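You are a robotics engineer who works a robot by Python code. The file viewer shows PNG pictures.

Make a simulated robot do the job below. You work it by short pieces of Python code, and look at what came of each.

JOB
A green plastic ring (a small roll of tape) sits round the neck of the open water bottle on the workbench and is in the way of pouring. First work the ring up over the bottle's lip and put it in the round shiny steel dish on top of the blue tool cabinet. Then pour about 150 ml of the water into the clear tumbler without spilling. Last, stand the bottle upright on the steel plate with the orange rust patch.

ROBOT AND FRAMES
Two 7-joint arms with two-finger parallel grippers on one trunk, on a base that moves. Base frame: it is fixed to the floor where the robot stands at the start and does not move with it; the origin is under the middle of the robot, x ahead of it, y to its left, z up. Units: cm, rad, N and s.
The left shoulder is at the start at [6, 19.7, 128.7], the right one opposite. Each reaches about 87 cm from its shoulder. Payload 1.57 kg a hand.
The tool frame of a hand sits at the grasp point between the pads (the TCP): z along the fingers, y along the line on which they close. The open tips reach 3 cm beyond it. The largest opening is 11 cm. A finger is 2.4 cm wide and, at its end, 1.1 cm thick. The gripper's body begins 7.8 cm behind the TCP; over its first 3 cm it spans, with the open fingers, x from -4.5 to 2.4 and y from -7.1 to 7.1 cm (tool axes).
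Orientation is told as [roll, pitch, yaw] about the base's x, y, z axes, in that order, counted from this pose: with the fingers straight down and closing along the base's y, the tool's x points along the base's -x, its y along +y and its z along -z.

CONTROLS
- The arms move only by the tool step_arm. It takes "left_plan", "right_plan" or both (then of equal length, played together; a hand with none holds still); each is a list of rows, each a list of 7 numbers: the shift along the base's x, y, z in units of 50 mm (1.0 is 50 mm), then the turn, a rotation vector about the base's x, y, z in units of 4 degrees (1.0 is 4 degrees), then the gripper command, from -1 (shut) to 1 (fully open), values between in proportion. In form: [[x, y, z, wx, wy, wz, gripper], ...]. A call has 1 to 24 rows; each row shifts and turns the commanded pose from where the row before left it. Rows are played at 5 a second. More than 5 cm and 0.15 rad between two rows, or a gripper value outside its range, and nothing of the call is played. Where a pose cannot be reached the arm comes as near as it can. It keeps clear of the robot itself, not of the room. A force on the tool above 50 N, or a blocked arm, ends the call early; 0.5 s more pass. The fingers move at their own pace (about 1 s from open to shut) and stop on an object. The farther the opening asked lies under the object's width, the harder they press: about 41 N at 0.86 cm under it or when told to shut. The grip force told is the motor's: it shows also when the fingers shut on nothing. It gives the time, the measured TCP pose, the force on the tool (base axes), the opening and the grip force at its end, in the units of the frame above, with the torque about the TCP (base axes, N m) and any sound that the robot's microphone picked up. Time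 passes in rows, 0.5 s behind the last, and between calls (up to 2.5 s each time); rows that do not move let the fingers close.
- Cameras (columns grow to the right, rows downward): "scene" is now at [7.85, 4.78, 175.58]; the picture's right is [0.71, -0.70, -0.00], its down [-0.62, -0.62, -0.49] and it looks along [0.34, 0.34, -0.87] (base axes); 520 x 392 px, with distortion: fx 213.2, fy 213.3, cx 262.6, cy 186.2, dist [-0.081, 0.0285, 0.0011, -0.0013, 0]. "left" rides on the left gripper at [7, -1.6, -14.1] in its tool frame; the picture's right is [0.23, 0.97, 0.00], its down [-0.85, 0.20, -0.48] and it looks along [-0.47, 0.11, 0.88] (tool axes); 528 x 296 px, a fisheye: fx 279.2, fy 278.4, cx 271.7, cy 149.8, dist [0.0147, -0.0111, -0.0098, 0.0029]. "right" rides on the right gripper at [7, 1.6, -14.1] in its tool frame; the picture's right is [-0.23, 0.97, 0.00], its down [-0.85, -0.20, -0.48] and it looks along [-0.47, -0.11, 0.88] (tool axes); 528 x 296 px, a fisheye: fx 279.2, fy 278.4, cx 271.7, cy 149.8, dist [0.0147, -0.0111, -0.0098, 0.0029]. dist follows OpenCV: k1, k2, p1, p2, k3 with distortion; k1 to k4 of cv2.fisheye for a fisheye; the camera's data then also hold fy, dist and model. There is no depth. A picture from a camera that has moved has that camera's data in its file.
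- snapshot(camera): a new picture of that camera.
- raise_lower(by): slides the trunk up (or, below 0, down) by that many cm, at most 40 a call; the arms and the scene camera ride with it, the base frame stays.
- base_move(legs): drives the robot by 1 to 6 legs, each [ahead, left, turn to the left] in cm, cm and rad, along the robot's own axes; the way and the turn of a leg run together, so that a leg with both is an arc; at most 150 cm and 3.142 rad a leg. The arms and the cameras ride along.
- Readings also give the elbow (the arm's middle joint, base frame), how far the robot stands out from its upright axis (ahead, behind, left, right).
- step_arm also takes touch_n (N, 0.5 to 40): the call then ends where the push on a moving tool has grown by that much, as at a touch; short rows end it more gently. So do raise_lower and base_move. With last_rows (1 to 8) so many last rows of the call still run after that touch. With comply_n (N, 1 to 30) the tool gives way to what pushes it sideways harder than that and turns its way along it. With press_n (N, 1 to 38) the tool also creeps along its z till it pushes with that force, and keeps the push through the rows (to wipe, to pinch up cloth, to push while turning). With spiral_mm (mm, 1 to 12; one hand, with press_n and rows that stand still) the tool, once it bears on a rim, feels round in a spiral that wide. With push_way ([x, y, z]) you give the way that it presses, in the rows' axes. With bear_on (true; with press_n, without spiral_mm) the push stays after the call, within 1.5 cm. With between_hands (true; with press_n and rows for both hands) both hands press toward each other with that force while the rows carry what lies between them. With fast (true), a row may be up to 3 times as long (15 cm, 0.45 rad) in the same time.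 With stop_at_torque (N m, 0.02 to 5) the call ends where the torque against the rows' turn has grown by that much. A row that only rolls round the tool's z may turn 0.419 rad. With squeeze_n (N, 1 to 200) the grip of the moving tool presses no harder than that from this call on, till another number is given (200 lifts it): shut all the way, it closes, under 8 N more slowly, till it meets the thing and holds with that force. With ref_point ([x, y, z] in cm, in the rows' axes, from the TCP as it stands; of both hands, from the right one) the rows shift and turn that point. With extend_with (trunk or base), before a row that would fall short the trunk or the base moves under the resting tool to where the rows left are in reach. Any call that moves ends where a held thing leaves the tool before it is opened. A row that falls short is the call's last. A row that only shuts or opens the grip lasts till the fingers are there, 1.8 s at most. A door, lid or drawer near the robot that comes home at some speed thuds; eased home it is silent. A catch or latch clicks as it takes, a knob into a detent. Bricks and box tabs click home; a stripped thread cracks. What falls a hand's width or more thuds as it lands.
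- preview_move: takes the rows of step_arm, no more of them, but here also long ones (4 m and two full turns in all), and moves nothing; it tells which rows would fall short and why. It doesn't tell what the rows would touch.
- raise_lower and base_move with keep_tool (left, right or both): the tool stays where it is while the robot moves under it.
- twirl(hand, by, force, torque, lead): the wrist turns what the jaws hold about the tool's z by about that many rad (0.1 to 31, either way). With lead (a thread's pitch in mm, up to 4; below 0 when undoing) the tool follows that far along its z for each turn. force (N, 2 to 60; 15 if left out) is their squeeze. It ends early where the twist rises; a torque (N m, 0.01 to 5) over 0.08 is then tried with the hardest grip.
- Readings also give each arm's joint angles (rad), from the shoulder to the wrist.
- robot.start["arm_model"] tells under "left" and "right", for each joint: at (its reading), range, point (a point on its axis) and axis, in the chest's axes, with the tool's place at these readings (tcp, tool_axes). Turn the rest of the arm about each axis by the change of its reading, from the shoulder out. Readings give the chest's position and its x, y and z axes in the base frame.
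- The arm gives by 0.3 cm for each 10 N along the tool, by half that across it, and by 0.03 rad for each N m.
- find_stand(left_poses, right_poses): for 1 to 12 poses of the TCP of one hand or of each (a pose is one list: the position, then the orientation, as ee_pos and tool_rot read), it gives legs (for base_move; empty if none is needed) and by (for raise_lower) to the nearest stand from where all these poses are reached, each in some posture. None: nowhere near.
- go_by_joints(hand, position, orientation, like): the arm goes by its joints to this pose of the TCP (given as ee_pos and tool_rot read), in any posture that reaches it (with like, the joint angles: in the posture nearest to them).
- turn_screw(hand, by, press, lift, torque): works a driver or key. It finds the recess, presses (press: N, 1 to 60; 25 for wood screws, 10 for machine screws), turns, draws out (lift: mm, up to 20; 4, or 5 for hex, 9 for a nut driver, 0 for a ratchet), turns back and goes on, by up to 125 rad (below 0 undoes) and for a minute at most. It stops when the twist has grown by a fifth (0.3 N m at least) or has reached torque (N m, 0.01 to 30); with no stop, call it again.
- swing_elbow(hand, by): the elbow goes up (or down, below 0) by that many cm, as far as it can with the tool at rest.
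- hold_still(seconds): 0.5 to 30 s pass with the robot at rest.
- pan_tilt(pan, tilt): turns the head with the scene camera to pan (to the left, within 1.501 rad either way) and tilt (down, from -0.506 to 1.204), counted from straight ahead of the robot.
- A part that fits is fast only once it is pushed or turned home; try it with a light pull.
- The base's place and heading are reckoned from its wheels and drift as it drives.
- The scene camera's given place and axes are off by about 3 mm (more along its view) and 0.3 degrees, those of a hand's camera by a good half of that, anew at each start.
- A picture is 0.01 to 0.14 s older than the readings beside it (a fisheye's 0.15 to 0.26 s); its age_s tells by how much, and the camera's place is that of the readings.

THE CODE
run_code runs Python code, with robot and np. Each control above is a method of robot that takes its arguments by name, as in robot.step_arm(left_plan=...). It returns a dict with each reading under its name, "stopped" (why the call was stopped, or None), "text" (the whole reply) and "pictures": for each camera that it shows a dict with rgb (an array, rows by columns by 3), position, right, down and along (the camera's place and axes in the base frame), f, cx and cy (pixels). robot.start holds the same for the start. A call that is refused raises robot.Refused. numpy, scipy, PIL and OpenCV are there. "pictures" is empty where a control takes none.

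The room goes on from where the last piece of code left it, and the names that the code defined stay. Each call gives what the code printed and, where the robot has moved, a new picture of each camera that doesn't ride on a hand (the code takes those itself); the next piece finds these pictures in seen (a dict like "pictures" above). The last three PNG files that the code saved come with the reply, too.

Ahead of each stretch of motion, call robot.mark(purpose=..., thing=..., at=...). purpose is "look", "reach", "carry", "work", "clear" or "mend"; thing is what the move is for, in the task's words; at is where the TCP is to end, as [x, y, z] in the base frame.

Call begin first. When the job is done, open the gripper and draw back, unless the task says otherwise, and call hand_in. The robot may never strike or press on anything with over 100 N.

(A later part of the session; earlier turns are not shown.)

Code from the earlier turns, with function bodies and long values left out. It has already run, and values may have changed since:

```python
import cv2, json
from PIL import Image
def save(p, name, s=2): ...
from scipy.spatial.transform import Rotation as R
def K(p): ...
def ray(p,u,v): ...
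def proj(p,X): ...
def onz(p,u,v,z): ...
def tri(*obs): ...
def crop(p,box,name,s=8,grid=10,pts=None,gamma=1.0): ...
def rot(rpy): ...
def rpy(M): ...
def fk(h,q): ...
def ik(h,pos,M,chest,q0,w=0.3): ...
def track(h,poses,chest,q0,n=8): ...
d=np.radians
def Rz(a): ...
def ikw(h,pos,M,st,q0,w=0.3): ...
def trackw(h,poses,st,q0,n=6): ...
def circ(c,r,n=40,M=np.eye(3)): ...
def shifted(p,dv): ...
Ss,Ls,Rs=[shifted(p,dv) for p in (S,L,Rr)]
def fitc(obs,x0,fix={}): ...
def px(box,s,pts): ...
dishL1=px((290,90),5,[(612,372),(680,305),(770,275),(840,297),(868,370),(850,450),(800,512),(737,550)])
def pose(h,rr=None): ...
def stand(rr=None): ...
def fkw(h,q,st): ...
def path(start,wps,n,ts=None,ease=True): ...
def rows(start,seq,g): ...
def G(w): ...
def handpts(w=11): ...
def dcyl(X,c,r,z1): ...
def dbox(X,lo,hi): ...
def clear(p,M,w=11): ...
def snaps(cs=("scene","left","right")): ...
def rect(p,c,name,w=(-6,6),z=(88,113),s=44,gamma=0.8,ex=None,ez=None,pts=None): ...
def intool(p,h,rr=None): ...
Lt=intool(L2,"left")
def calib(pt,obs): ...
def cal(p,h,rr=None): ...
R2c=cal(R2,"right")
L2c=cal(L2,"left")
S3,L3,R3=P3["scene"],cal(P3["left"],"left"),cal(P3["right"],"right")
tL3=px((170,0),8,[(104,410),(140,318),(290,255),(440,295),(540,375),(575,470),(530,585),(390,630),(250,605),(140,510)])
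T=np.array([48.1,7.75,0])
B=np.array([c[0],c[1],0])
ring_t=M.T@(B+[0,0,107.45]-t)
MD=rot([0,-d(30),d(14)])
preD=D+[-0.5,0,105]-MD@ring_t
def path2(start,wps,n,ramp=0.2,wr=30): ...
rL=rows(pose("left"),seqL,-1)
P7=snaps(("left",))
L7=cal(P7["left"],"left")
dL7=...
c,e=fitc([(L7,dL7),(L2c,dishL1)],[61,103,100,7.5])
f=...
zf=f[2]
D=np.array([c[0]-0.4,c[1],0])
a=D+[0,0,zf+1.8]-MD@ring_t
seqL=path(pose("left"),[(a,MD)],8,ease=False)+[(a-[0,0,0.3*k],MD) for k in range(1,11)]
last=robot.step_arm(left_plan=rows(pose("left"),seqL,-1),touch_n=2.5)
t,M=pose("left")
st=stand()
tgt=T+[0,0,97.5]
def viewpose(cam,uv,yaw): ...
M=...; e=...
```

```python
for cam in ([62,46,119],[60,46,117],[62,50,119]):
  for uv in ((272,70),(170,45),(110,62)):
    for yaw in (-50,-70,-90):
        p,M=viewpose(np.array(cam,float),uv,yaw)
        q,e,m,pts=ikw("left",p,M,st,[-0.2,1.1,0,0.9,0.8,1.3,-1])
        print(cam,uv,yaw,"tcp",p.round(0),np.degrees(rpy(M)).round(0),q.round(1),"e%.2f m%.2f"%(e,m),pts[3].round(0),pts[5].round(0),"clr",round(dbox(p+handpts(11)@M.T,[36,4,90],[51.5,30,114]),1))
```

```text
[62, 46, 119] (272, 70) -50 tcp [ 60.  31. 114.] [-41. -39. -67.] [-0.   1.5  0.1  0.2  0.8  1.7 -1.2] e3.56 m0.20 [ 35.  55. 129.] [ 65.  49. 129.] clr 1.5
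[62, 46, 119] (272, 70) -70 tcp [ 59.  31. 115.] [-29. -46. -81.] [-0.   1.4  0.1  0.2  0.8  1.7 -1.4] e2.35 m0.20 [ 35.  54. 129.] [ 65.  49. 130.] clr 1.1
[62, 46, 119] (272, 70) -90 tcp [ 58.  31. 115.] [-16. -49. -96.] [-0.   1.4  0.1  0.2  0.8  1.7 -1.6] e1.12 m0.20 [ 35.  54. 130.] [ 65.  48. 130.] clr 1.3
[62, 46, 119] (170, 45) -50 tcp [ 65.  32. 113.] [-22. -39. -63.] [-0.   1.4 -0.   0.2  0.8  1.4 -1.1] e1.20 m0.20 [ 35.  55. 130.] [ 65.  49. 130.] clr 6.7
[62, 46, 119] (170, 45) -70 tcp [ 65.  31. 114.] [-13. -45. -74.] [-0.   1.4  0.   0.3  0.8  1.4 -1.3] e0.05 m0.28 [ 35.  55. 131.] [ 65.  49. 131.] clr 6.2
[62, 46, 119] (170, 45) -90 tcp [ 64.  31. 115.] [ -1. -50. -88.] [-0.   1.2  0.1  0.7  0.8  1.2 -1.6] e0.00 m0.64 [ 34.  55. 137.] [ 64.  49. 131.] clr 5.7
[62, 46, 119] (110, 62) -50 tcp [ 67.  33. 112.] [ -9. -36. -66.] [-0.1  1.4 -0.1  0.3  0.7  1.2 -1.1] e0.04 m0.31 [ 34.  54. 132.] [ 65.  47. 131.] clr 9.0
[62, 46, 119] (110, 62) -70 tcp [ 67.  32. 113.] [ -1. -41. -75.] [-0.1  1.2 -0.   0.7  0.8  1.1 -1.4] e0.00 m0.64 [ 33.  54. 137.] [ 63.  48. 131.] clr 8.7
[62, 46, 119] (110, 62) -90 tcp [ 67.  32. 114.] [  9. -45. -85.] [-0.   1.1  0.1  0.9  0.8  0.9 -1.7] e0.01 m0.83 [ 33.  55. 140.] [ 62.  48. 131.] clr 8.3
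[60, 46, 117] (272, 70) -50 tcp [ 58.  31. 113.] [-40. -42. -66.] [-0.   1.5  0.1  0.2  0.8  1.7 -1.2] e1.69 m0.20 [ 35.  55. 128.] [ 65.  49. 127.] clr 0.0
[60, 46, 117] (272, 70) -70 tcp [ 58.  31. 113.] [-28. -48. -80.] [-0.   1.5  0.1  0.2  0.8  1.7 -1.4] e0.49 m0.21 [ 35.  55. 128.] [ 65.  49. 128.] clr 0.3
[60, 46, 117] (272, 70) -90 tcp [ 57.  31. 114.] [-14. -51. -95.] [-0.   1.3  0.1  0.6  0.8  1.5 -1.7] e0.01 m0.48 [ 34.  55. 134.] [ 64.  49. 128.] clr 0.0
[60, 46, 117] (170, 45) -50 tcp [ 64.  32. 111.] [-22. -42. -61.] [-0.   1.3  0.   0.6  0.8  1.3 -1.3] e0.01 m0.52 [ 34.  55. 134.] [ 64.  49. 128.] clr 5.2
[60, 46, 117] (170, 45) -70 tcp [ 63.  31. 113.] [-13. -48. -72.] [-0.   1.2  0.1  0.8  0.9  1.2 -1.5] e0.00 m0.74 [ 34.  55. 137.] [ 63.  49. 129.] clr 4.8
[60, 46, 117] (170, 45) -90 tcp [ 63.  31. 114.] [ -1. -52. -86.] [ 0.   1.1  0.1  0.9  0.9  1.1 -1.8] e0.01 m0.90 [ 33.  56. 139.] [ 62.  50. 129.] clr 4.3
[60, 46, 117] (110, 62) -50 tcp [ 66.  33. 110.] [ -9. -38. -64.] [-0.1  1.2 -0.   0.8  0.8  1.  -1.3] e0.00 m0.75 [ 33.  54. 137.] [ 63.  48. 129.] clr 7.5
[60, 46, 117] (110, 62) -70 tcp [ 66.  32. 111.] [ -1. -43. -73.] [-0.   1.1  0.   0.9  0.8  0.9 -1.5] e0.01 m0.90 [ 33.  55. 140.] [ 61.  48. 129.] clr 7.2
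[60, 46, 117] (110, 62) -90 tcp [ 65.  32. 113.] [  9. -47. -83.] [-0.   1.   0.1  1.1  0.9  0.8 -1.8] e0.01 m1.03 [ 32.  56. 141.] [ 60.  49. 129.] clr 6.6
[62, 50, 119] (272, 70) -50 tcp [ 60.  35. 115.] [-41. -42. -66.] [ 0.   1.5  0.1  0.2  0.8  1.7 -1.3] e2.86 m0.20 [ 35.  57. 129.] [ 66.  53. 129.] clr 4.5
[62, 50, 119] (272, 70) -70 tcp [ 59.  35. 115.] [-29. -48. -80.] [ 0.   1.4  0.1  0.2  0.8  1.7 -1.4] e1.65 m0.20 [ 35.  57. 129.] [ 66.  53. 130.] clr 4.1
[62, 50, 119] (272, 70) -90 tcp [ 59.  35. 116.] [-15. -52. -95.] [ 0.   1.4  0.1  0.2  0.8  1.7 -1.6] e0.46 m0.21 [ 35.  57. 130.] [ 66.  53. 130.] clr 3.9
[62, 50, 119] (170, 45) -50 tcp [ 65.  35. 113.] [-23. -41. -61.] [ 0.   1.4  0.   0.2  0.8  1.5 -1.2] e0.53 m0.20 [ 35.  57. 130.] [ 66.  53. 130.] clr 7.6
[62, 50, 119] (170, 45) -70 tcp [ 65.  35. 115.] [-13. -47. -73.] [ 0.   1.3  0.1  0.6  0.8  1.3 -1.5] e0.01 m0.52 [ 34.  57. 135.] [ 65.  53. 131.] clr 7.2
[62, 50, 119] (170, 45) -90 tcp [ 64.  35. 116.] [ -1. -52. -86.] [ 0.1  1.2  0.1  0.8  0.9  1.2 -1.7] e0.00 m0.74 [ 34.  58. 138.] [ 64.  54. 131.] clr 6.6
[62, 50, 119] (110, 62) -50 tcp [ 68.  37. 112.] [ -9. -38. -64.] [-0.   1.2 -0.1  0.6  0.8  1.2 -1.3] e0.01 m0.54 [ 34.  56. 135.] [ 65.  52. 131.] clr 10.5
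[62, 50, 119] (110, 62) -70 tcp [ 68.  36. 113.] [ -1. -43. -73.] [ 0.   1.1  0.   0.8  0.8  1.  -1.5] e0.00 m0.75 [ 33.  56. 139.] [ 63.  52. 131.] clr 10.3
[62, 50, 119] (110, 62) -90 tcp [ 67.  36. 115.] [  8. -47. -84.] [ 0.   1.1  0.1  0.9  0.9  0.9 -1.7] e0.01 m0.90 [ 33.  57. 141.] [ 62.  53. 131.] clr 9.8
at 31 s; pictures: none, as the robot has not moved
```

```python
MV=rot([-d(3),-d(46),-d(71)]); pV=np.array([65,33.5,113.])
t,M=pose("left")
seqL=path2((t,M),[(t+[-1.2,-0.3,6],M),([56,99,114.5],rot([0,-d(30),d(12)])),([52,85,119.5],rot([0,-d(32),d(-2)])),([56,58,119],rot([-d(1),-d(39),d(-38)])),(pV,MV)],24,0.19,10)
gs=np.r_[[G(8.2)]*6,np.linspace(G(8.2),1,6),[1]*12]
rL=rows((t,M),seqL,gs); A=np.array(rL); print(np.linalg.norm(A[:,:3],axis=1).max(),np.linalg.norm(A[:,3:6],axis=1).max())
cl=[round(float(dbox(p+handpts(9)@M_.T,[57,75,95],[82,90,108.7])),1) for p,M_ in seqL]; print(cl)
pv=robot.preview_move(left_plan=rL)["text"]; print(pv)
assert "every row" in pv
robot.mark(purpose="clear",thing="green ring in the steel dish",at=pV.tolist())
last=robot.step_arm(left_plan=[[0,0,0,0,0,0,G(8.2)]]); print(last["left_gripper_width"],last["stopped"])
assert last["left_gripper_width"]>7.5
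last=robot.step_arm(left_plan=rL); print(last["text"])
P9=snaps(("scene","left")); L9=cal(P9["left"],"left"); S9=P9["scene"]
rect(L9,T,"b.png",w=(-8,10),z=(86,108),s=50)
```

```text
0.8985466626909951 1.581544600997903
[3.9, 3.9, 4.4, 5.8, 5.3, 4.3, 5.7, 7.6, 8.8, 8.5, 8.1, 7.7, 7.5, 9.5, 12.9, 16.7, 17.0, 17.5, 19.0, 20.3, 21.7, 23.0, 23.8, 24.1]
every row is in reach
8.19 None
t: 37.9
left_ee_pos: [65.05, 33.33, 112.89]
left_tool_rot: [-0.056, -0.805, -1.239]
left_contact_force: [0.1, 0.2, 0.0]
left_moment: [0.01, 0.0, -0.02]
left_gripper_width: 11.0
left_finger_force: 0.1
left_joint angles: [0.248, 1.103, 0.592, 1.044, 0.325, 0.773, -1.361]
left_elbow: [32.7, 61.76, 140.02]
right_ee_pos: [47.78, 19.35, 98.9]
right_tool_rot: [0.013, -1.4, 0.09]
right_contact_force: [0.4, 1.2, 2.5]
right_moment: [0.03, 0.0, -0.04]
right_gripper_width: 6.15
right_finger_force: 14.4
right_joint angles: [0.838, 1.562, 0.632, 2.126, -0.686, -1.251, -0.82]
right_elbow: [16.78, -3.1, 126.36]
left joints allow a turn about the tool's z of: [2.094, -4.712]
trunk travel left (down, up): [-78.2, 20.8]
robot x, y, heading: [-4.86, 42.26, -0.149]
stands out: [77.6, 31.3, 32.1, 49.3]
chest position: [-4.58, 41.81, 128.6]
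chest axes: [[0.9894, -0.1449, -0.0025], [0.1449, 0.9894, 0.0001], [0.0025, -0.0005, 1.0]]
head pan, tilt: [0.789, 1.063]
at 38 s; pictures: scene, scene.png, left.png, b.png
```

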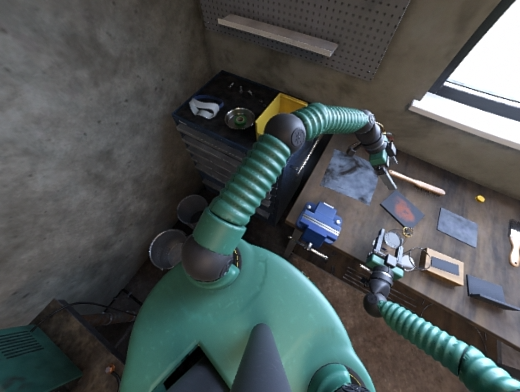

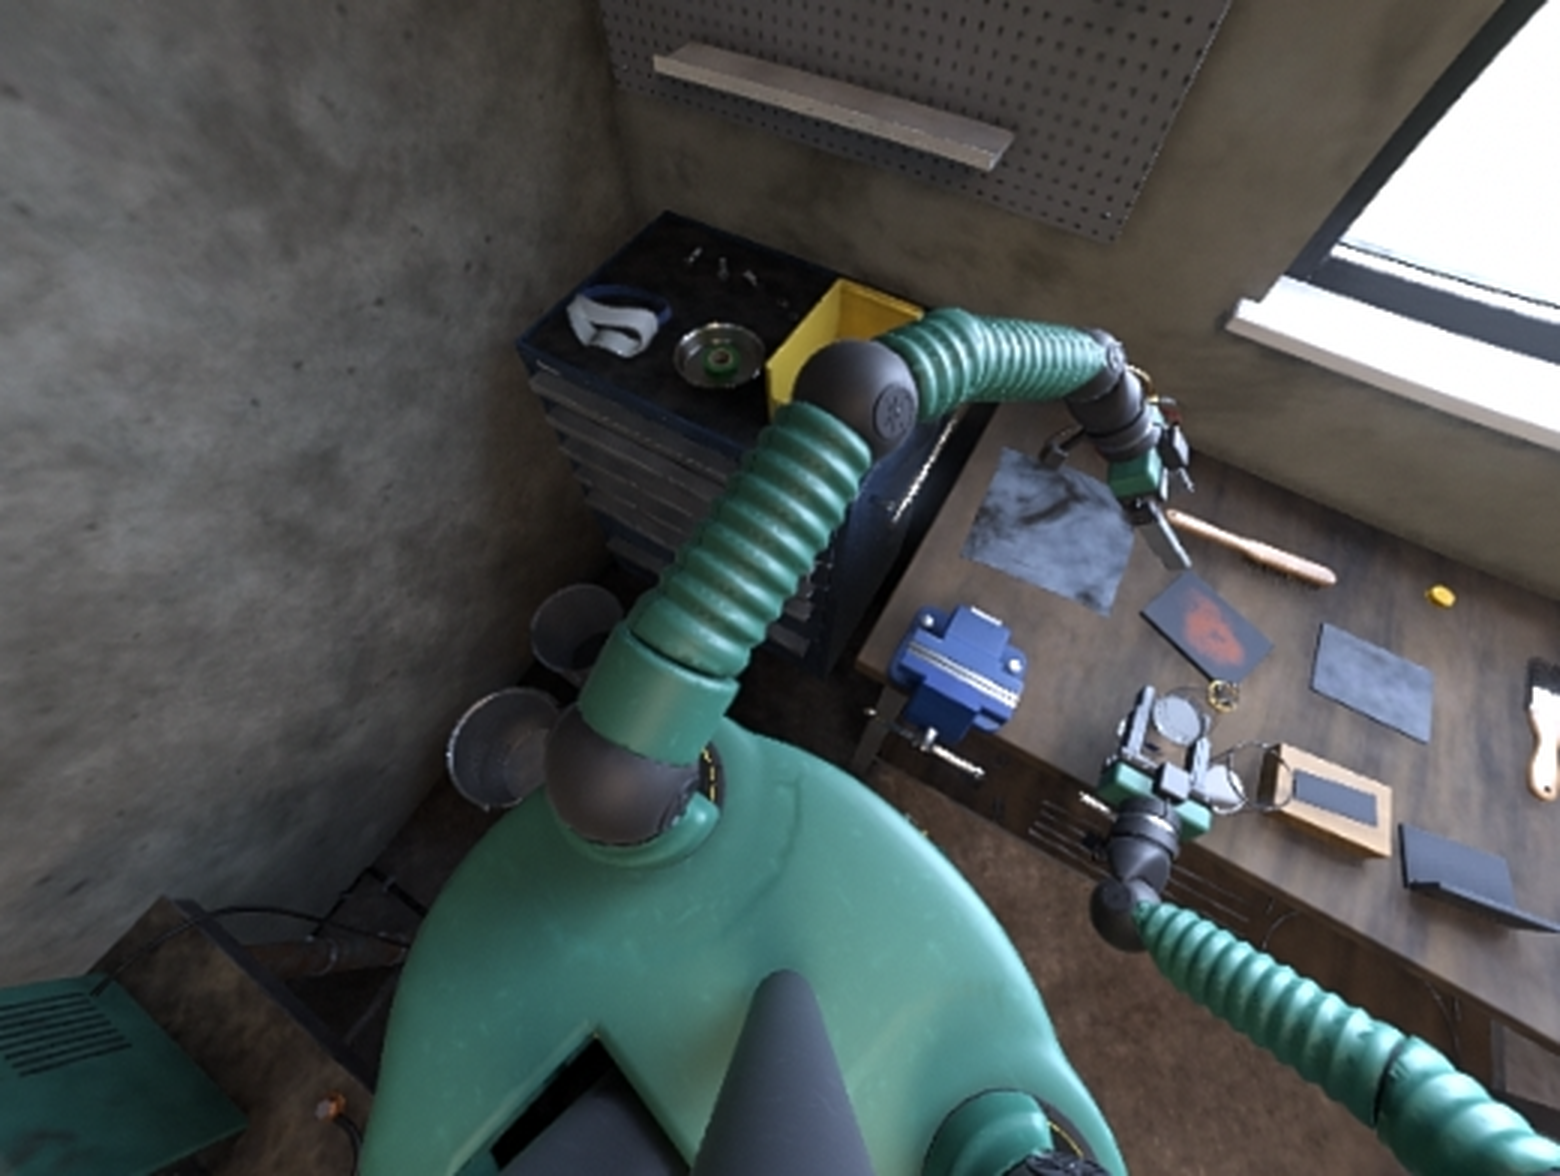

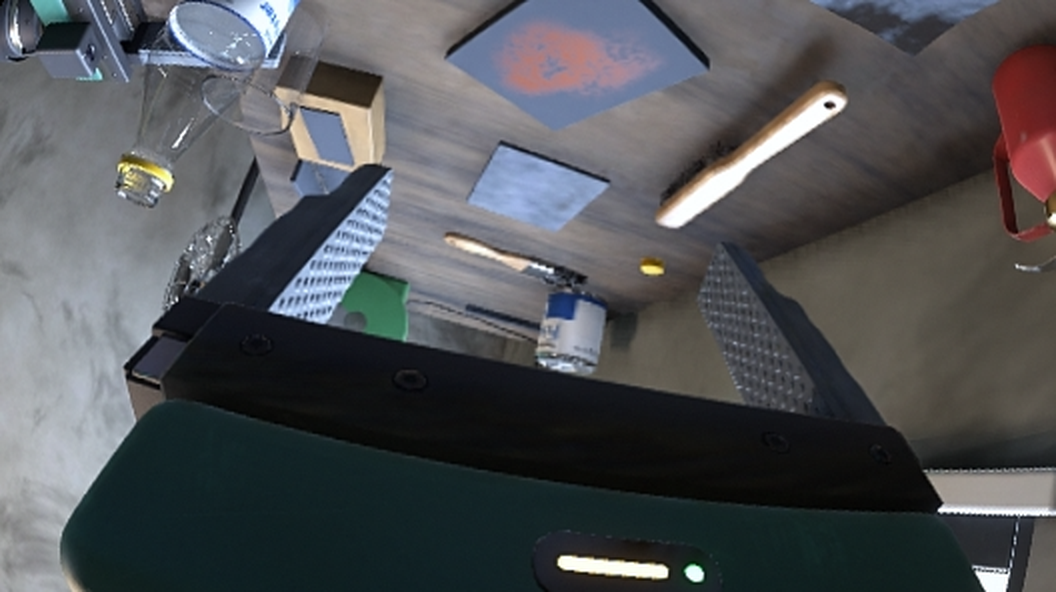

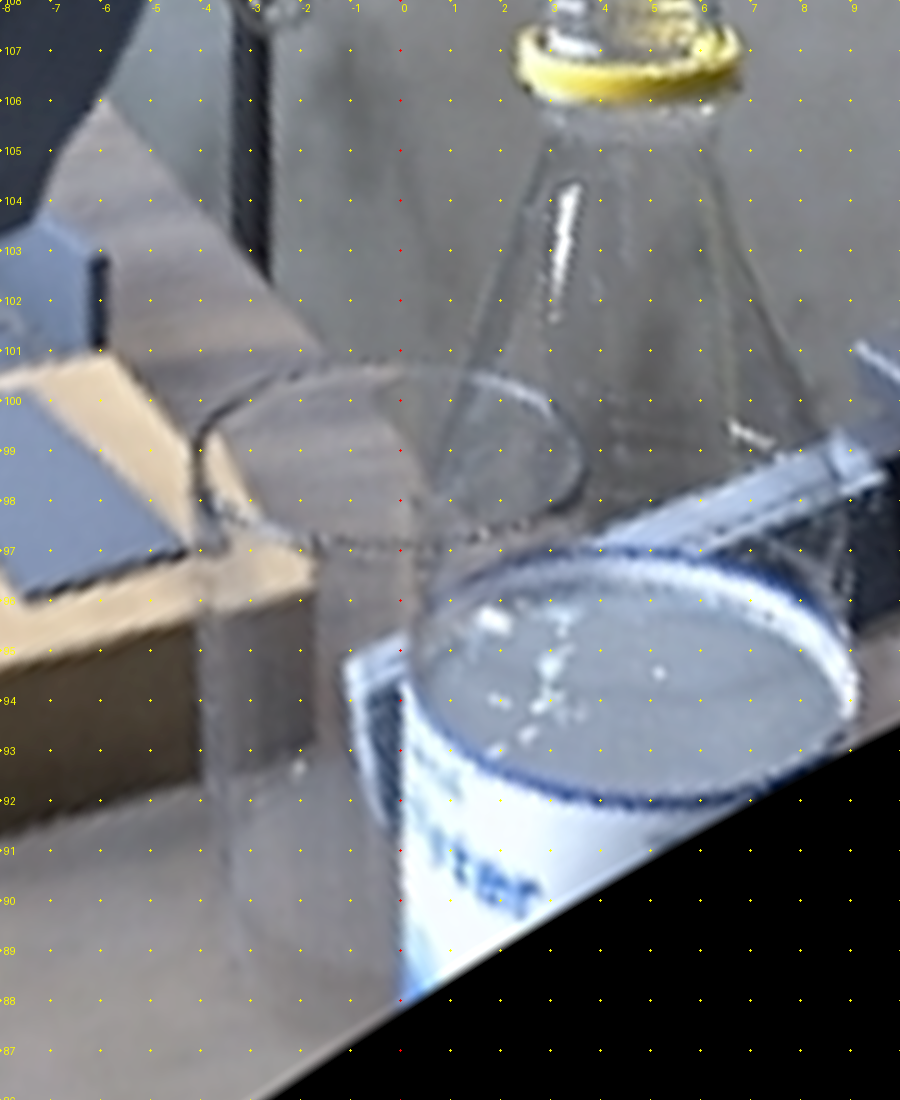

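```python
rect(L9,B,"a.png",z=(97,114),s=60)
prof=np.array([[0.3,2.7],[1.0,3.12],[11.2,3.15],[12,3.0],[13.5,3.0],[17.2,1.68],[18.5,1.2],[19.2,1.1],[21.2,1.1]])
g_=np.arange(-3.2,3.21,0.08); X_,Y_,Z_=np.meshgrid(g_,g_,np.arange(0.35,21.2,0.1),indexing="ij")
ins=np.hypot(X_,Y_)<np.interp(Z_,*prof.T); X_,Z_=X_[ins],Z_[ins]; dV=0.08*0.08*0.1
print("cap",len(X_)*dV,"now",(Z_<10.6).sum()*dV)
def Vrem(th): return ((Z_-21.2)*np.cos(d(th))-(X_-1.1)*np.sin(d(th))<0).sum()*dV
print([(th,round(Vrem(th))) for th in range(60,95,2)])
tR,MRg=pose("right"); print(tR, "lip fit")
print("plate",[onz(L9,u,v,91.3).round(1) for u,v in [(223,28.5),(278.5,64.5),(354.5,35)]], tri((L9,278.5,64.5),(S9,424.3,214.5),(L3,300.3,119)),tri((L9,354.5,35),(S9,395.5,189),(L3,383.5,116.5)))
print("tumb",fitc([(L3,tL3),(L9,[tuple(proj(L9,T+np.array([0,0,108-y/50])+(x/50-8)*rect(L9,T,"b.png",w=(-8,10),z=(86,108),s=20))[0]) for x,y in [(200,460),(235,400),(320,368),(400,364),(500,382),(575,440),(575,490),(500,530),(380,544),(270,525)]]),(Ls,px((110,20),7,[(113,310),(150,208),(240,170),(335,208),(388,320),(350,425),(260,466),(160,420)]))],[47,8,99,4]))
rect(R3,T,"b.png",z=(88,102),s=60); rect(R2c,T,"c.png",z=(88,102),s=60)
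```

```text
cap 484.66112000000004 now 315.28896000000003
[(60, 476), (62, 474), (64, 470), (66, 465), (68, 459), (70, 450), (72, 439), (74, 425), (76, 406), (78, 380), (80, 344), (82, 303), (84, 260), (86, 215), (88, 170), (90, 129), (92, 87), (94, 52)]
[47.78 19.35 98.9 ] lip fit
plate [array([61.6, 11.7, 91.3]), array([72.9,  8.5, 91.3]), array([77.4, 23.2, 91.3])] (array([73.15,  7.56, 90.6 ]), [0.12, 0.39, 0.37]) (array([77.3 , 23.19, 91.24]), [0.12, 0.37, 0.28])
tumb (array([48.19,  7.88, 99.17,  3.87]), 0.208)
at 38 s; pictures: a.png, b.png, c.png
```

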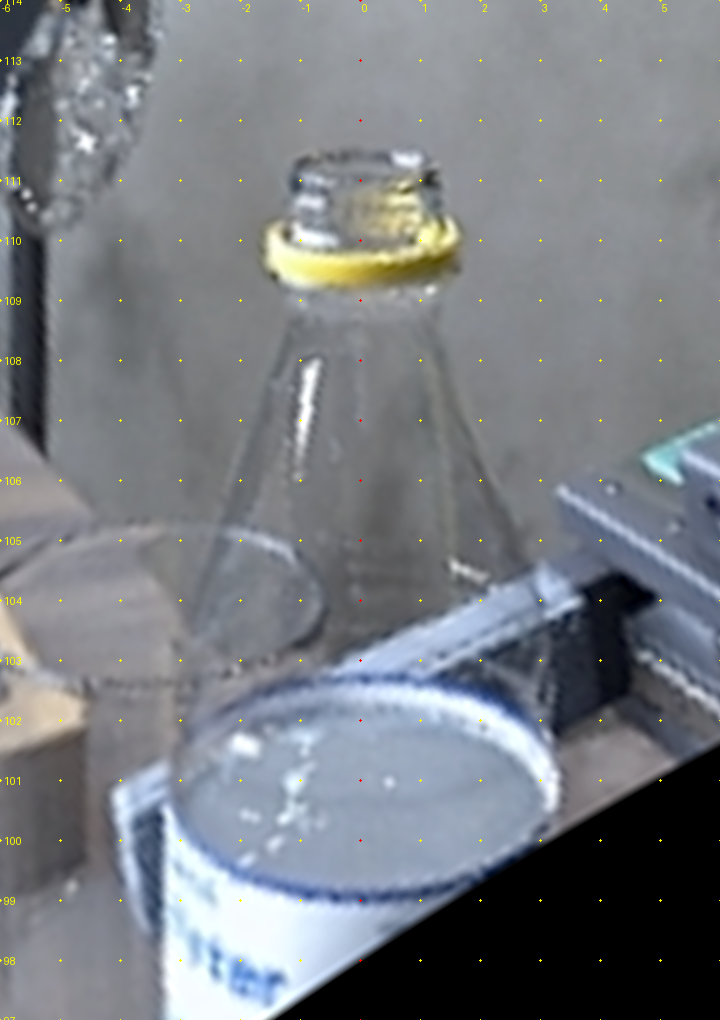

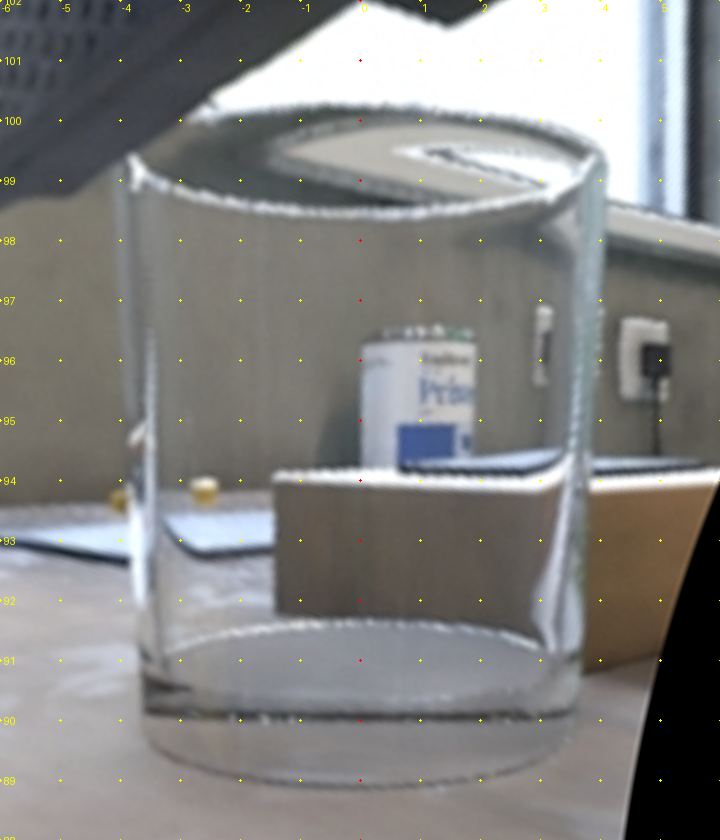

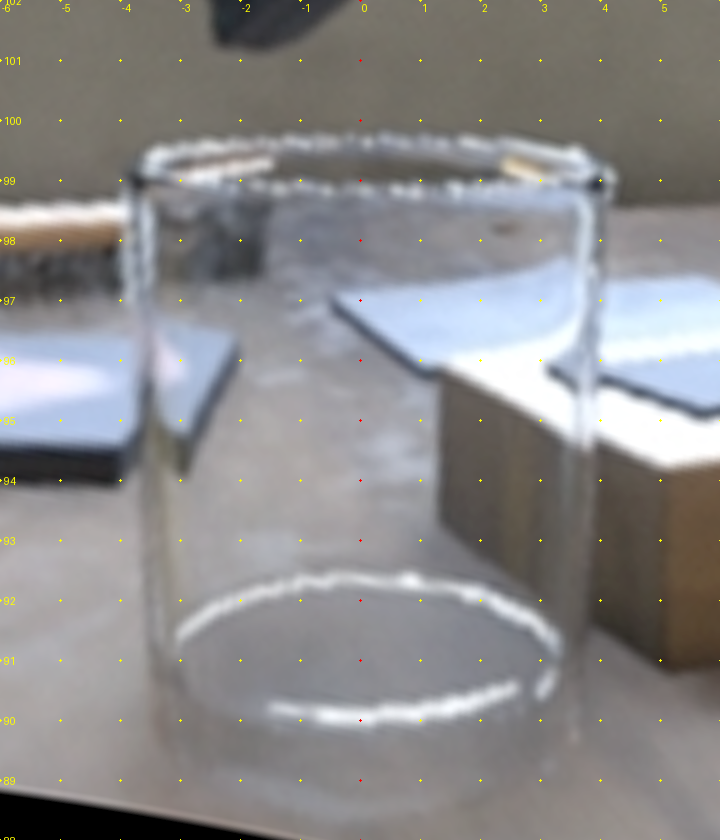

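```python
T=np.array([48.08,7.75,0]); ZR=99.25
tR,MRg=pose("right"); psi0=np.arctan2(MRg[1,2],MRg[0,2]); print(np.degrees(psi0),MRg[:,1])
lip_t=MRg.T@(np.array([47.85,19.33,111.3])-tR)
def Qb(th,psi): return Rz(d(psi))@R.from_rotvec([d(th),0,0]).as_matrix()
def Mb(th,psi): return Qb(th,psi)@Rz(-psi0)@MRg
PSI=22
def pourpose(th,back=None,h=None,psi=PSI):
    if back is None: back=np.interp(th,[55,70,80,90],[2.4,1.5,1.1,1.1])
    if h is None: h=np.interp(th,[55,70,80,88],[7.0,3.6,2.2,1.8])
    u=np.array([np.sin(d(psi)),-np.cos(d(psi)),0]); low=T-back*u+[0,0,ZR+h]
    M=Mb(th,psi); return low-Qb(th,psi)@[0,-1.15,0]-M@lip_t,M
oprof=np.array([[0,2.8],[0.8,3.2],[11.2,3.28],[13.5,3.1],[17.2,1.75],[18.7,1.3],[19.3,1.3],[19.4,1.62],[19.9,1.62],[20,1.3],[21.2,1.28]])
bp=np.vstack([circ([0,0,s-21.2],np.interp(s,*oprof.T),24) for s in np.arange(0,21.21,0.2)])
bp_t=lip_t+bp@(MRg.T@Rz(psi0)).T
def chk(p,M):
    X=p+bp_t@M.T; H=p+handpts(6.3)@M.T
    return np.array([dcyl(X,T,4.0,ZR),X[:,2].min()-90.1,dcyl(H,T,4,ZR),dbox(H,[37.5,-90,80],[100,57,90.2]),dbox(np.vstack([X,H]),[27,35,88],[50,54,104])])
wps=[(tR+[-0.2,0.1,2.5],Mb(2,7)),(tR+[-1.8,0.3,3.8],Mb(22,13)),pourpose(55,psi=20),pourpose(70)]
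seqR=path2((tR,MRg),wps,22,0.3,14)
for p,M in seqR[::2]+[pourpose(x) for x in (70,75,80,85,88,92)]: print(p.round(1),round(np.degrees(np.arccos((M@MRg.T)[2,2]))),chk(p,M).round(1))
rR=rows((tR,MRg),seqR,-1); print(np.linalg.norm(np.array(rR)[:,3:6],axis=1).max())
print(robot.preview_move(right_plan=rows((tR,MRg),seqR+[pourpose(82),pourpose(94)],-1))["text"])
```

```text
5.912461740812091 [-0.10262959  0.99471719  0.00220951]
[47.8 19.4 99. ] 0 [4.3 0.1 2.9 3.1 9. ]
[47.7 19.4 99.8] 0 [4.4 0.9 3.  3.5 9. ]
[ 47.6  19.5 101.4] 2 [4.5 2.4 3.2 4.7 9.1]
[ 46.9  19.6 102.4] 10 [5.  3.1 3.7 5.5 9.4]
[ 46.1  19.6 102.7] 20 [5.5 3.4 4.1 6.  9.6]
[ 45.3  19.8 102.3] 31 [5.5 3.2 4.1 6.5 8.5]
[ 44.5  19.9 101.4] 40 [4.8 2.7 3.9 5.5 7.4]
[ 43.8  20.1 100.4] 50 [3.9 2.5 3.9 3.8 6.6]
[43.3 20.2 99.9] 60 [3.1 3.  4.4 2.8 6. ]
[43.  20.3 99.8] 66 [2.4 3.5 4.7 2.6 5.8]
[42.9 20.3 99.7] 70 [2.  3.8 4.9 2.6 5.7]
[42.9 20.3 99.7] 70 [2.  3.8 5.  2.6 5.7]
[ 42.9  20.3 100.1] 75 [1.6 4.8 5.3 2.9 5.5]
[ 43.   20.3 100.5] 80 [1.2 5.8 5.6 3.3 5.6]
[ 42.9  20.3 101.3] 85 [1.3 7.3 6.  4.1 5.5]
[ 42.9  20.3 101.8] 88 [1.3 8.2 6.3 4.3 5.5]
[ 43.   20.2 102.7] 92 [1.4 9.2 6.5 4.8 5.6]
1.3308457586482678
every row is in reach
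at 38 s; pictures: scene
```

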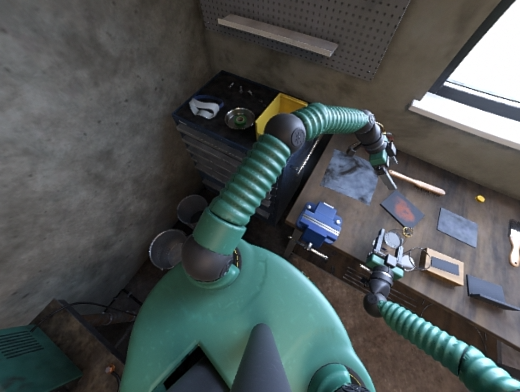

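```python
robot.mark(purpose="work",thing="water bottle: pour 150 ml into the tumbler",at=[float(x) for x in pourpose(88)[0]])
last=robot.step_arm(right_plan=rR); print(last["stopped"])
last=robot.hold_still(seconds=4); print(last["text"]); W0=last["right_mean force"]
def state():
    t,M=pose("right"); th=np.degrees(np.arccos((M@MRg.T)[2,2])); lip=t+M@lip_t
    print("t",last["t"],"tilt %.2f"%th,"lip",lip.round(2),"tcp",t.round(2)); return th
state(); print(pourpose(70)[0])
def look():
    global Lc,Sc,Pc
    Pc={c:robot.snapshot(camera=c)["pictures"][c] for c in ("left","scene","right")}
    Lc=cal(Pc["left"],"left"); Sc=Pc["scene"]
    t,M=pose("right"); lp=circ(t+M@lip_t,1.26,12,M@MRg.T)
    rect(Lc,T,"a.png",w=(-7,10),z=(87,108),s=50)
    pts=np.vstack([lp,circ(T+[0,0,ZR],3.9,16)])
    crop(Sc,(365,215,445,285),"b.png",11,pts=proj(Sc,pts))
    crop(Lc,(40,0,200,110),"c.png",7,pts=proj(Lc,pts))
look(); Lempty=Lc; Sempty=Sc
```

```text
None
t: 46.5
left_ee_pos: [65.04, 33.18, 112.91]
left_tool_rot: [-0.056, -0.805, -1.239]
left_contact_force: [-0.1, 0.2, 0.8]
left_mean force: [-0.05, -0.01, 0.03]
left_moment: [0.01, -0.04, -0.03]
left_gripper_width: 11.0
left_finger_force: 0.1
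left_joint angles: [0.248, 1.105, 0.592, 1.045, 0.325, 0.771, -1.363]
left_elbow: [32.7, 61.76, 140.02]
right_ee_pos: [42.96, 20.02, 99.75]
right_tool_rot: [1.508, -0.344, -1.008]
right_contact_force: [0.3, -0.7, -4.0]
right_mean force: [0.02, 0.09, -3.3]
right_moment: [-0.07, -0.04, -0.03]
right_gripper_width: 6.15
right_finger_force: 14.1
right_joint angles: [1.183, 1.627, 0.644, 2.03, -1.543, -0.803, 0.787]
right_elbow: [7.48, -8.13, 123.97]
trunk travel left (down, up): [-78.2, 20.8]
robot x, y, heading: [-4.86, 42.26, -0.149]
stands out: [77.6, 31.3, 31.9, 55.3]
chest position: [-4.66, 41.67, 128.69]
chest axes: [[0.9894, -0.1449, -0.003], [0.1449, 0.9894, 0.001], [0.0028, -0.0015, 1.0]]
head pan, tilt: [0.789, 1.063]
t 46.5 tilt 69.85 lip [ 47.36   9.23 104.  ] tcp [42.96 20.02 99.75]
[42.93964189 20.29246368 99.71506638]
at 47 s; pictures: scene, a.png, b.png, c.png
```

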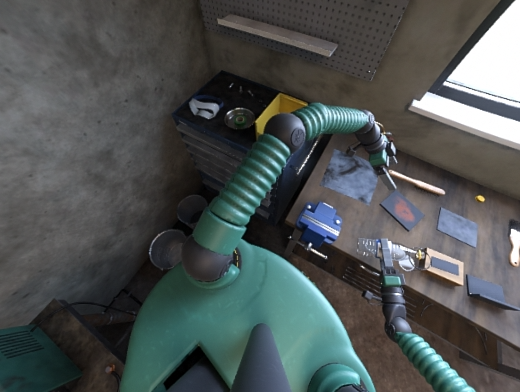

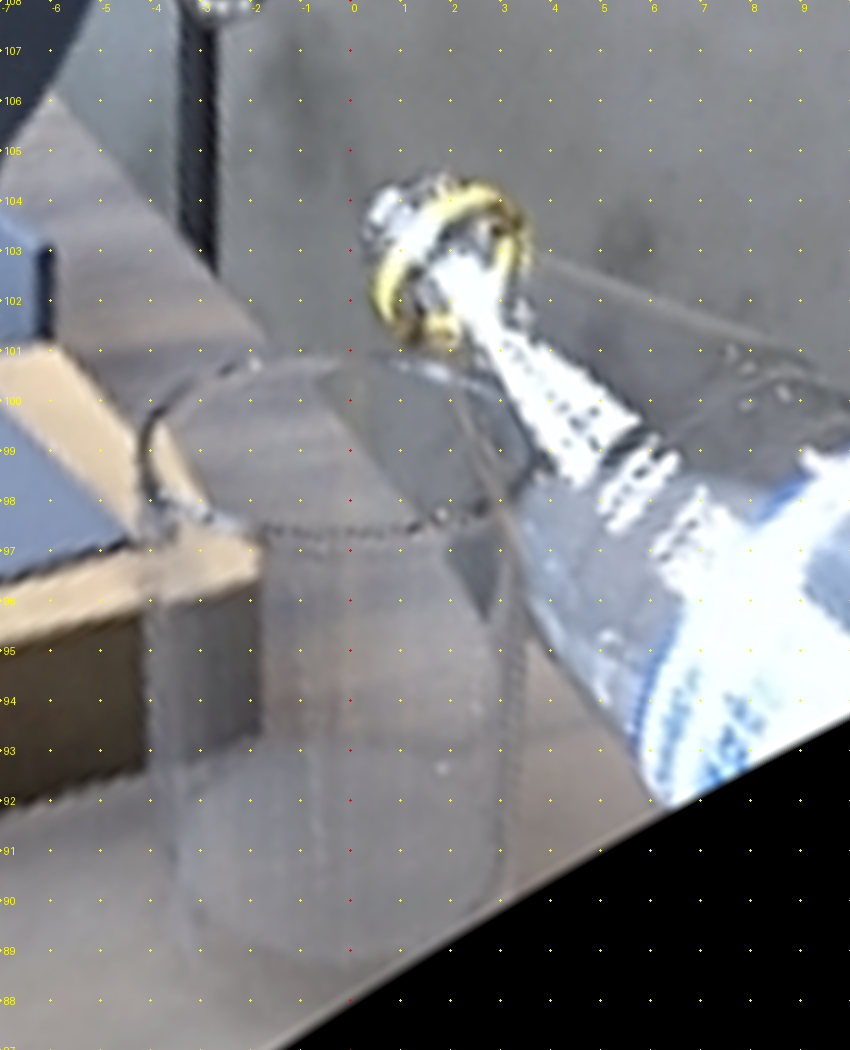

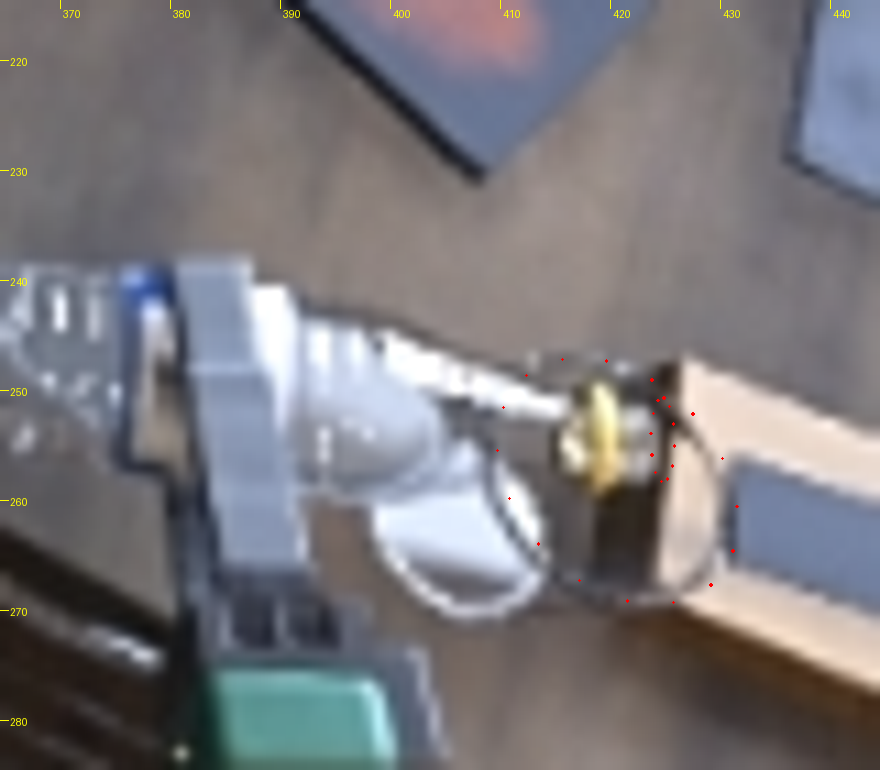

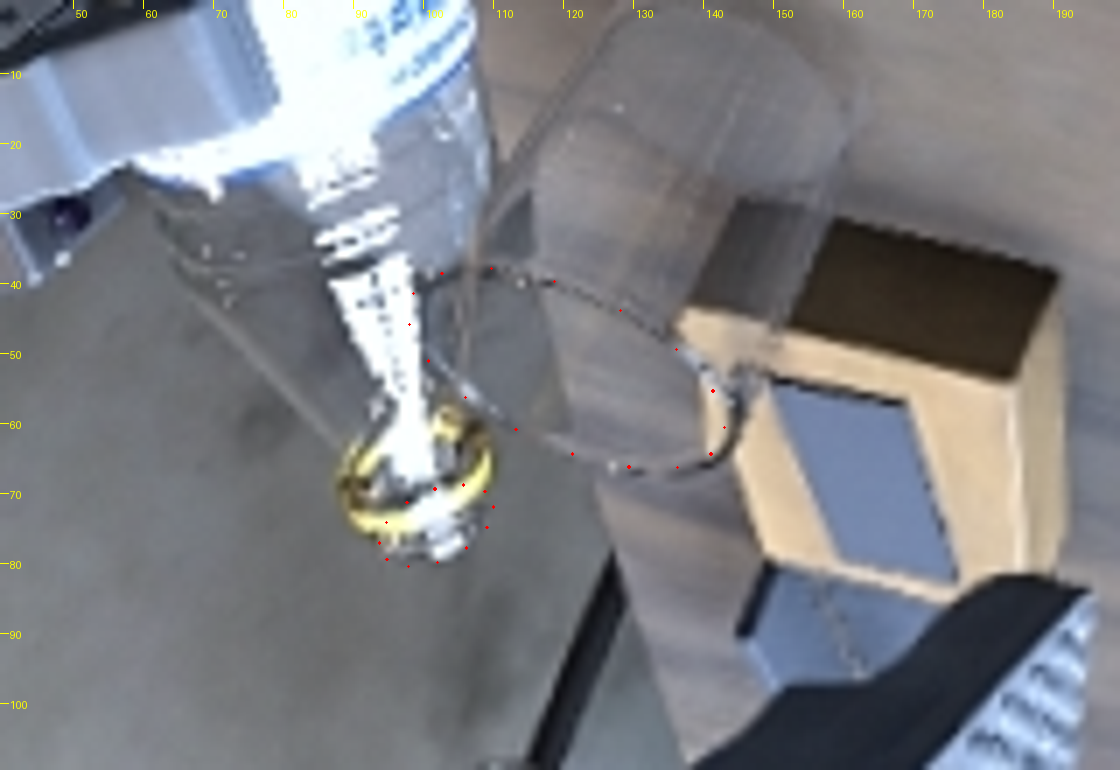

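```python
T=np.array([48.3,7.65,0])
log=[]
def grab():
    r_=robot.snapshot(camera="left"); log.append((r_.get("t",last["t"]),cal(r_["pictures"]["left"],"left")))
ths=[70.7,72,73.6,75.3,77,78.5,79.8,80.9,81.8,82.6,83.3,84,84.6,85.2,85.7,86.1,86.4,86.5]
s0=pose("right"); off=s0[0]-pourpose(70)[0]
seq=[(pourpose(x)[0]+off*max(0,1-(k+1)/6)+[0,0,0.15*min(1,k/6)],pourpose(x)[1]) for k,x in enumerate(ths)]
last=robot.step_arm(right_plan=rows(s0,seq,-1)); print(last["stopped"]); state(); grab()
for k in range(2):
    last=robot.hold_still(seconds=2); print(last["right_mean force"],last.get("sound")); state(); grab()
look()
ims=[]
for t_,p_ in log: rect(p_,T,"t.png",w=(-5,6),z=(88,104),s=45); ims.append(np.array(Image.open("t.png")))
Image.fromarray(np.hstack(ims)).save("d.png"); print([x[0] for x in log]); print(last["text"])
crop(Sc,(365,215,445,285),"b.png",11); rect(Lc,T,"a.png",w=(-7,10),z=(87,108),s=50)
```

```text
None
t 50.2 tilt 86.61 lip [ 47.89   8.92 102.32] tcp [ 43.16  20.36 101.61]
[0.01, -0.11, -2.91] None
t 52.4 tilt 86.61 lip [ 47.94   8.91 102.37] tcp [ 43.21  20.35 101.66]
[0.1, -0.08, -2.55] None
t 54.6 tilt 86.61 lip [ 47.93   8.91 102.37] tcp [ 43.2   20.35 101.66]
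[50.2, 52.4, 54.6]
t: 54.6
left_ee_pos: [65.03, 33.18, 112.91]
left_tool_rot: [-0.056, -0.805, -1.239]
left_contact_force: [-0.5, 0.7, 0.7]
left_mean force: [0.18, 0.03, -0.03]
left_moment: [-0.02, -0.01, -0.01]
left_gripper_width: 11.0
left_finger_force: 0.1
left_joint angles: [0.248, 1.103, 0.592, 1.044, 0.325, 0.773, -1.361]
left_elbow: [32.97, 61.62, 139.97]
right_ee_pos: [43.2, 20.35, 101.66]
right_tool_rot: [1.56, -0.056, -1.013]
right_contact_force: [-0.2, 0.3, -3.3]
right_mean force: [0.1, -0.08, -2.55]
right_moment: [-0.05, 0.03, -0.01]
right_gripper_width: 6.15
right_finger_force: 14.5
right_joint angles: [1.19, 1.609, 0.667, 2.04, -1.583, -0.822, 1.121]
right_elbow: [7.76, -8.09, 124.64]
trunk travel left (down, up): [-78.2, 20.8]
robot x, y, heading: [-4.86, 42.26, -0.149]
stands out: [77.6, 31.3, 31.9, 55.4]
chest position: [-4.53, 41.71, 128.62]
chest axes: [[0.9894, -0.1449, -0.003], [0.1449, 0.9894, 0.001], [0.0028, -0.0014, 1.0]]
head pan, tilt: [0.789, 1.063]
at 55 s; pictures: scene, d.png, b.png, a.png
```

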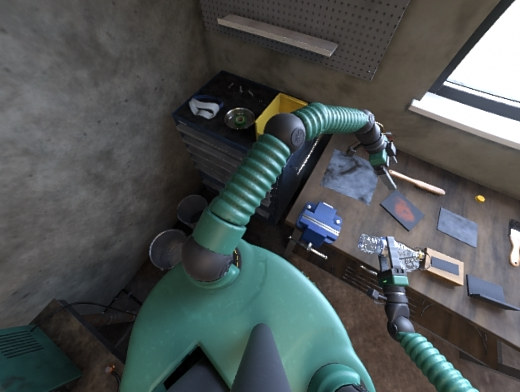

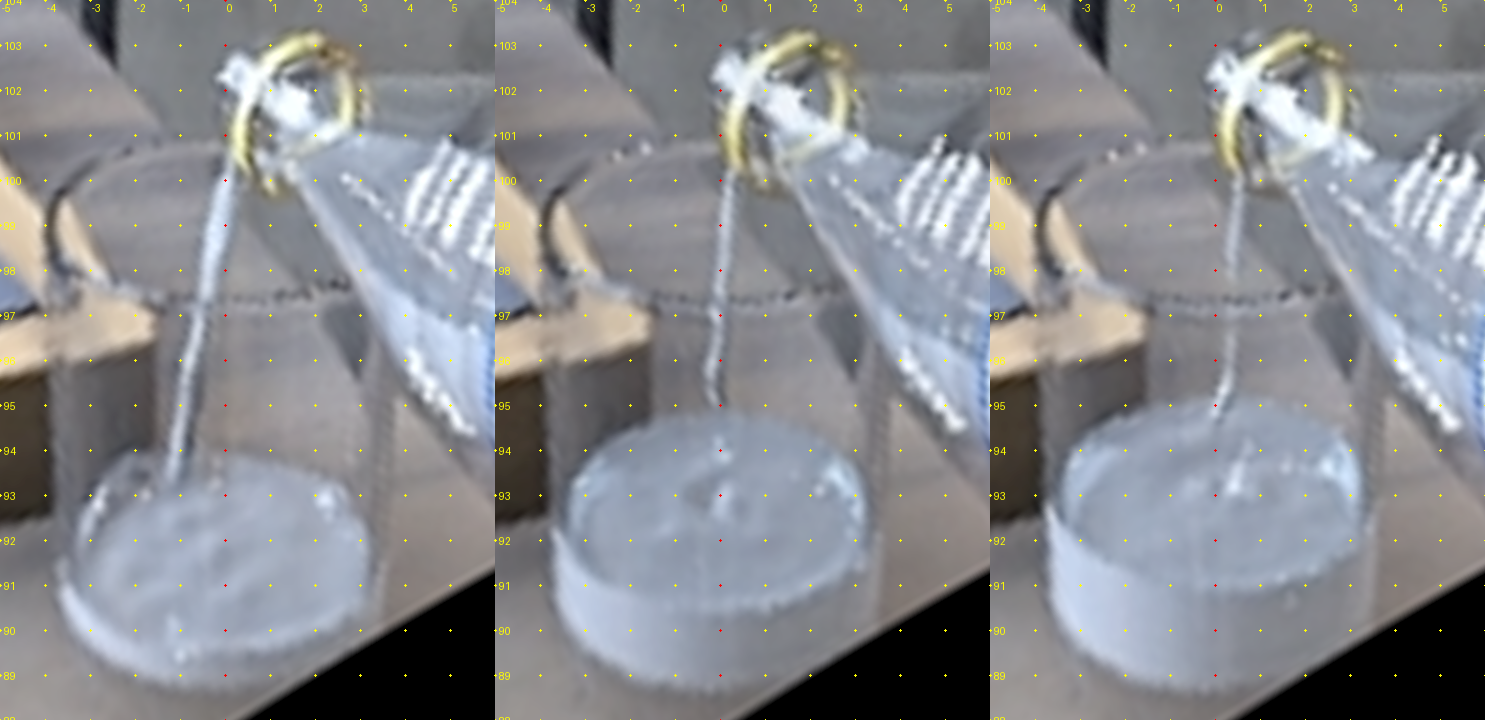

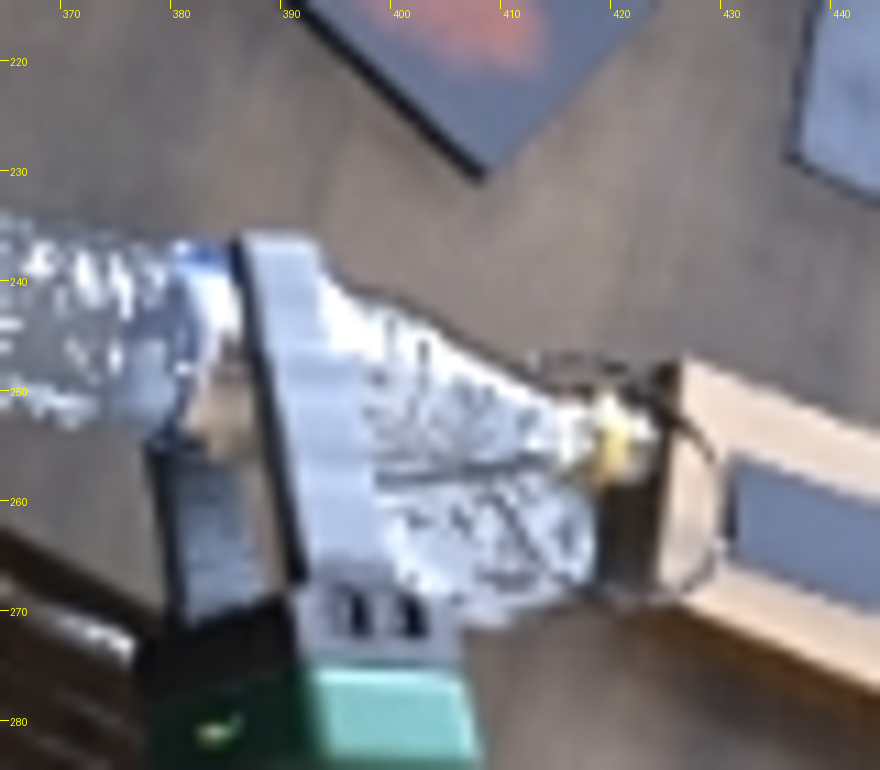

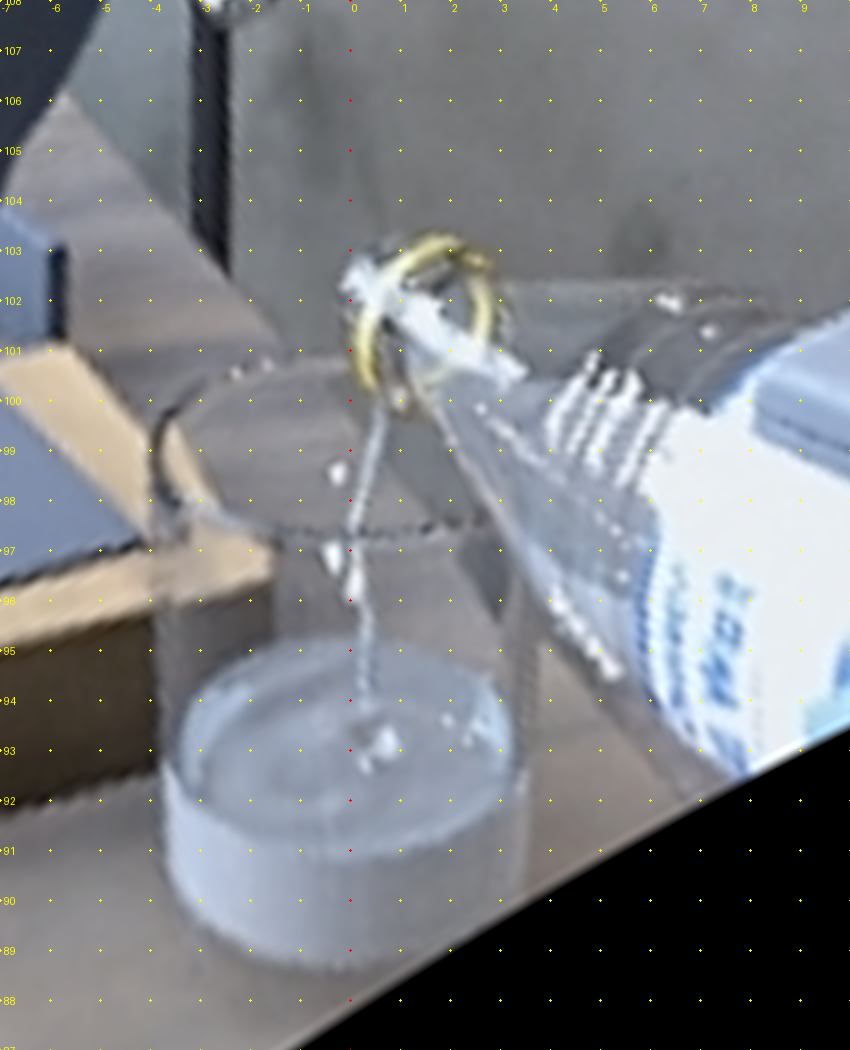

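```python
def far_edge(p):
    v=T-p["position"]; v[2]=0; v/=np.linalg.norm(v); ex=np.array([v[1],-v[0],0])
    us=np.arange(-1.3,1.0,0.1); zs=np.arange(92.5,99.5,0.04); U,Z=np.meshgrid(us,zs)
    uv=proj(p,(T+U[...,None]*ex+Z[...,None]*np.array([0,0,1.])).reshape(-1,3)).reshape(*U.shape,2).astype(np.float32)
    a=cv2.remap(p["rgb"],uv[...,0],uv[...,1],cv2.INTER_LINEAR).astype(float)
    b=np.median(a[...,2]-a[...,0],1); n=15
    sc=[b[i-n:i].mean()-b[i:i+n].mean() for i in range(n,len(b)-n)]
    return zs[n+int(np.argmax(sc))]
e_=[far_edge(p_) for _,p_ in log]+[far_edge(Lc)]; e0=e_[-1]
def vol(e):
    h=2.09+(e-e0)*1.055; r0=3.28; r1=r0+0.055*h; return np.pi/3*h*(r0*r0+r0*r1+r1*r1)
print(np.round(e_,2),[round(vol(x)) for x in e_]); ok=abs(e0-95.2)<0.3 and abs(vol(e_[1])-59)<9
def pp(x): p,M=pourpose(x); return p+[0,0,0.15],M
back=[pp(x) for x in (88,84.5,80.5,76,71,66)]+[(pourpose(x)[0]+[0,0,z],pourpose(x)[1]) for x,z in ((62,0.4),(60,0.5))]
grab(); print(log[-1][0],vol(far_edge(log[-1][1])))
last=robot.step_arm(right_plan=rows(pp(86.5),[pp(x) for x in (87,87.7,88.4,89,89.6,90)],-1)); state(); t0=last["t"]
while True:
    grab(); V=vol(far_edge(log[-1][1])); el=log[-1][0]-t0; print(round(el,1),round(V),last.get("right_mean force"))
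    if (ok and V>=145.5 and el>1.0) or (not ok and el>3.8) or el>7.5: break
    last=robot.hold_still(seconds=0.5 if V>130 else 1.0)
last=robot.step_arm(right_plan=rows(pp(90),back,-1)); print(last["stopped"]); state()
last=robot.hold_still(seconds=4); W1=last["right_mean force"]; print(W0,W1)
look(); print("V",vol(far_edge(Lc)))
```

```text
[93.9  94.74 95.1  95.22] [24, 55, 69, 73]
54.6 80.80964474481793
t 59.3 tilt 90.09 lip [ 47.95   8.79 102.45] tcp [ 43.2   20.24 102.5 ]
0.0 99 None
1.2 159 [0.01, -0.32, -2.35]
None
t 62.7 tilt 60.32 lip [ 47.31  10.23 106.37] tcp [ 43.14  20.18 100.25]
[0.02, 0.09, -3.3] [0.05, -0.05, -1.9]
V 157.09833133396012
at 67 s; pictures: scene, a.png, b.png, c.png
```

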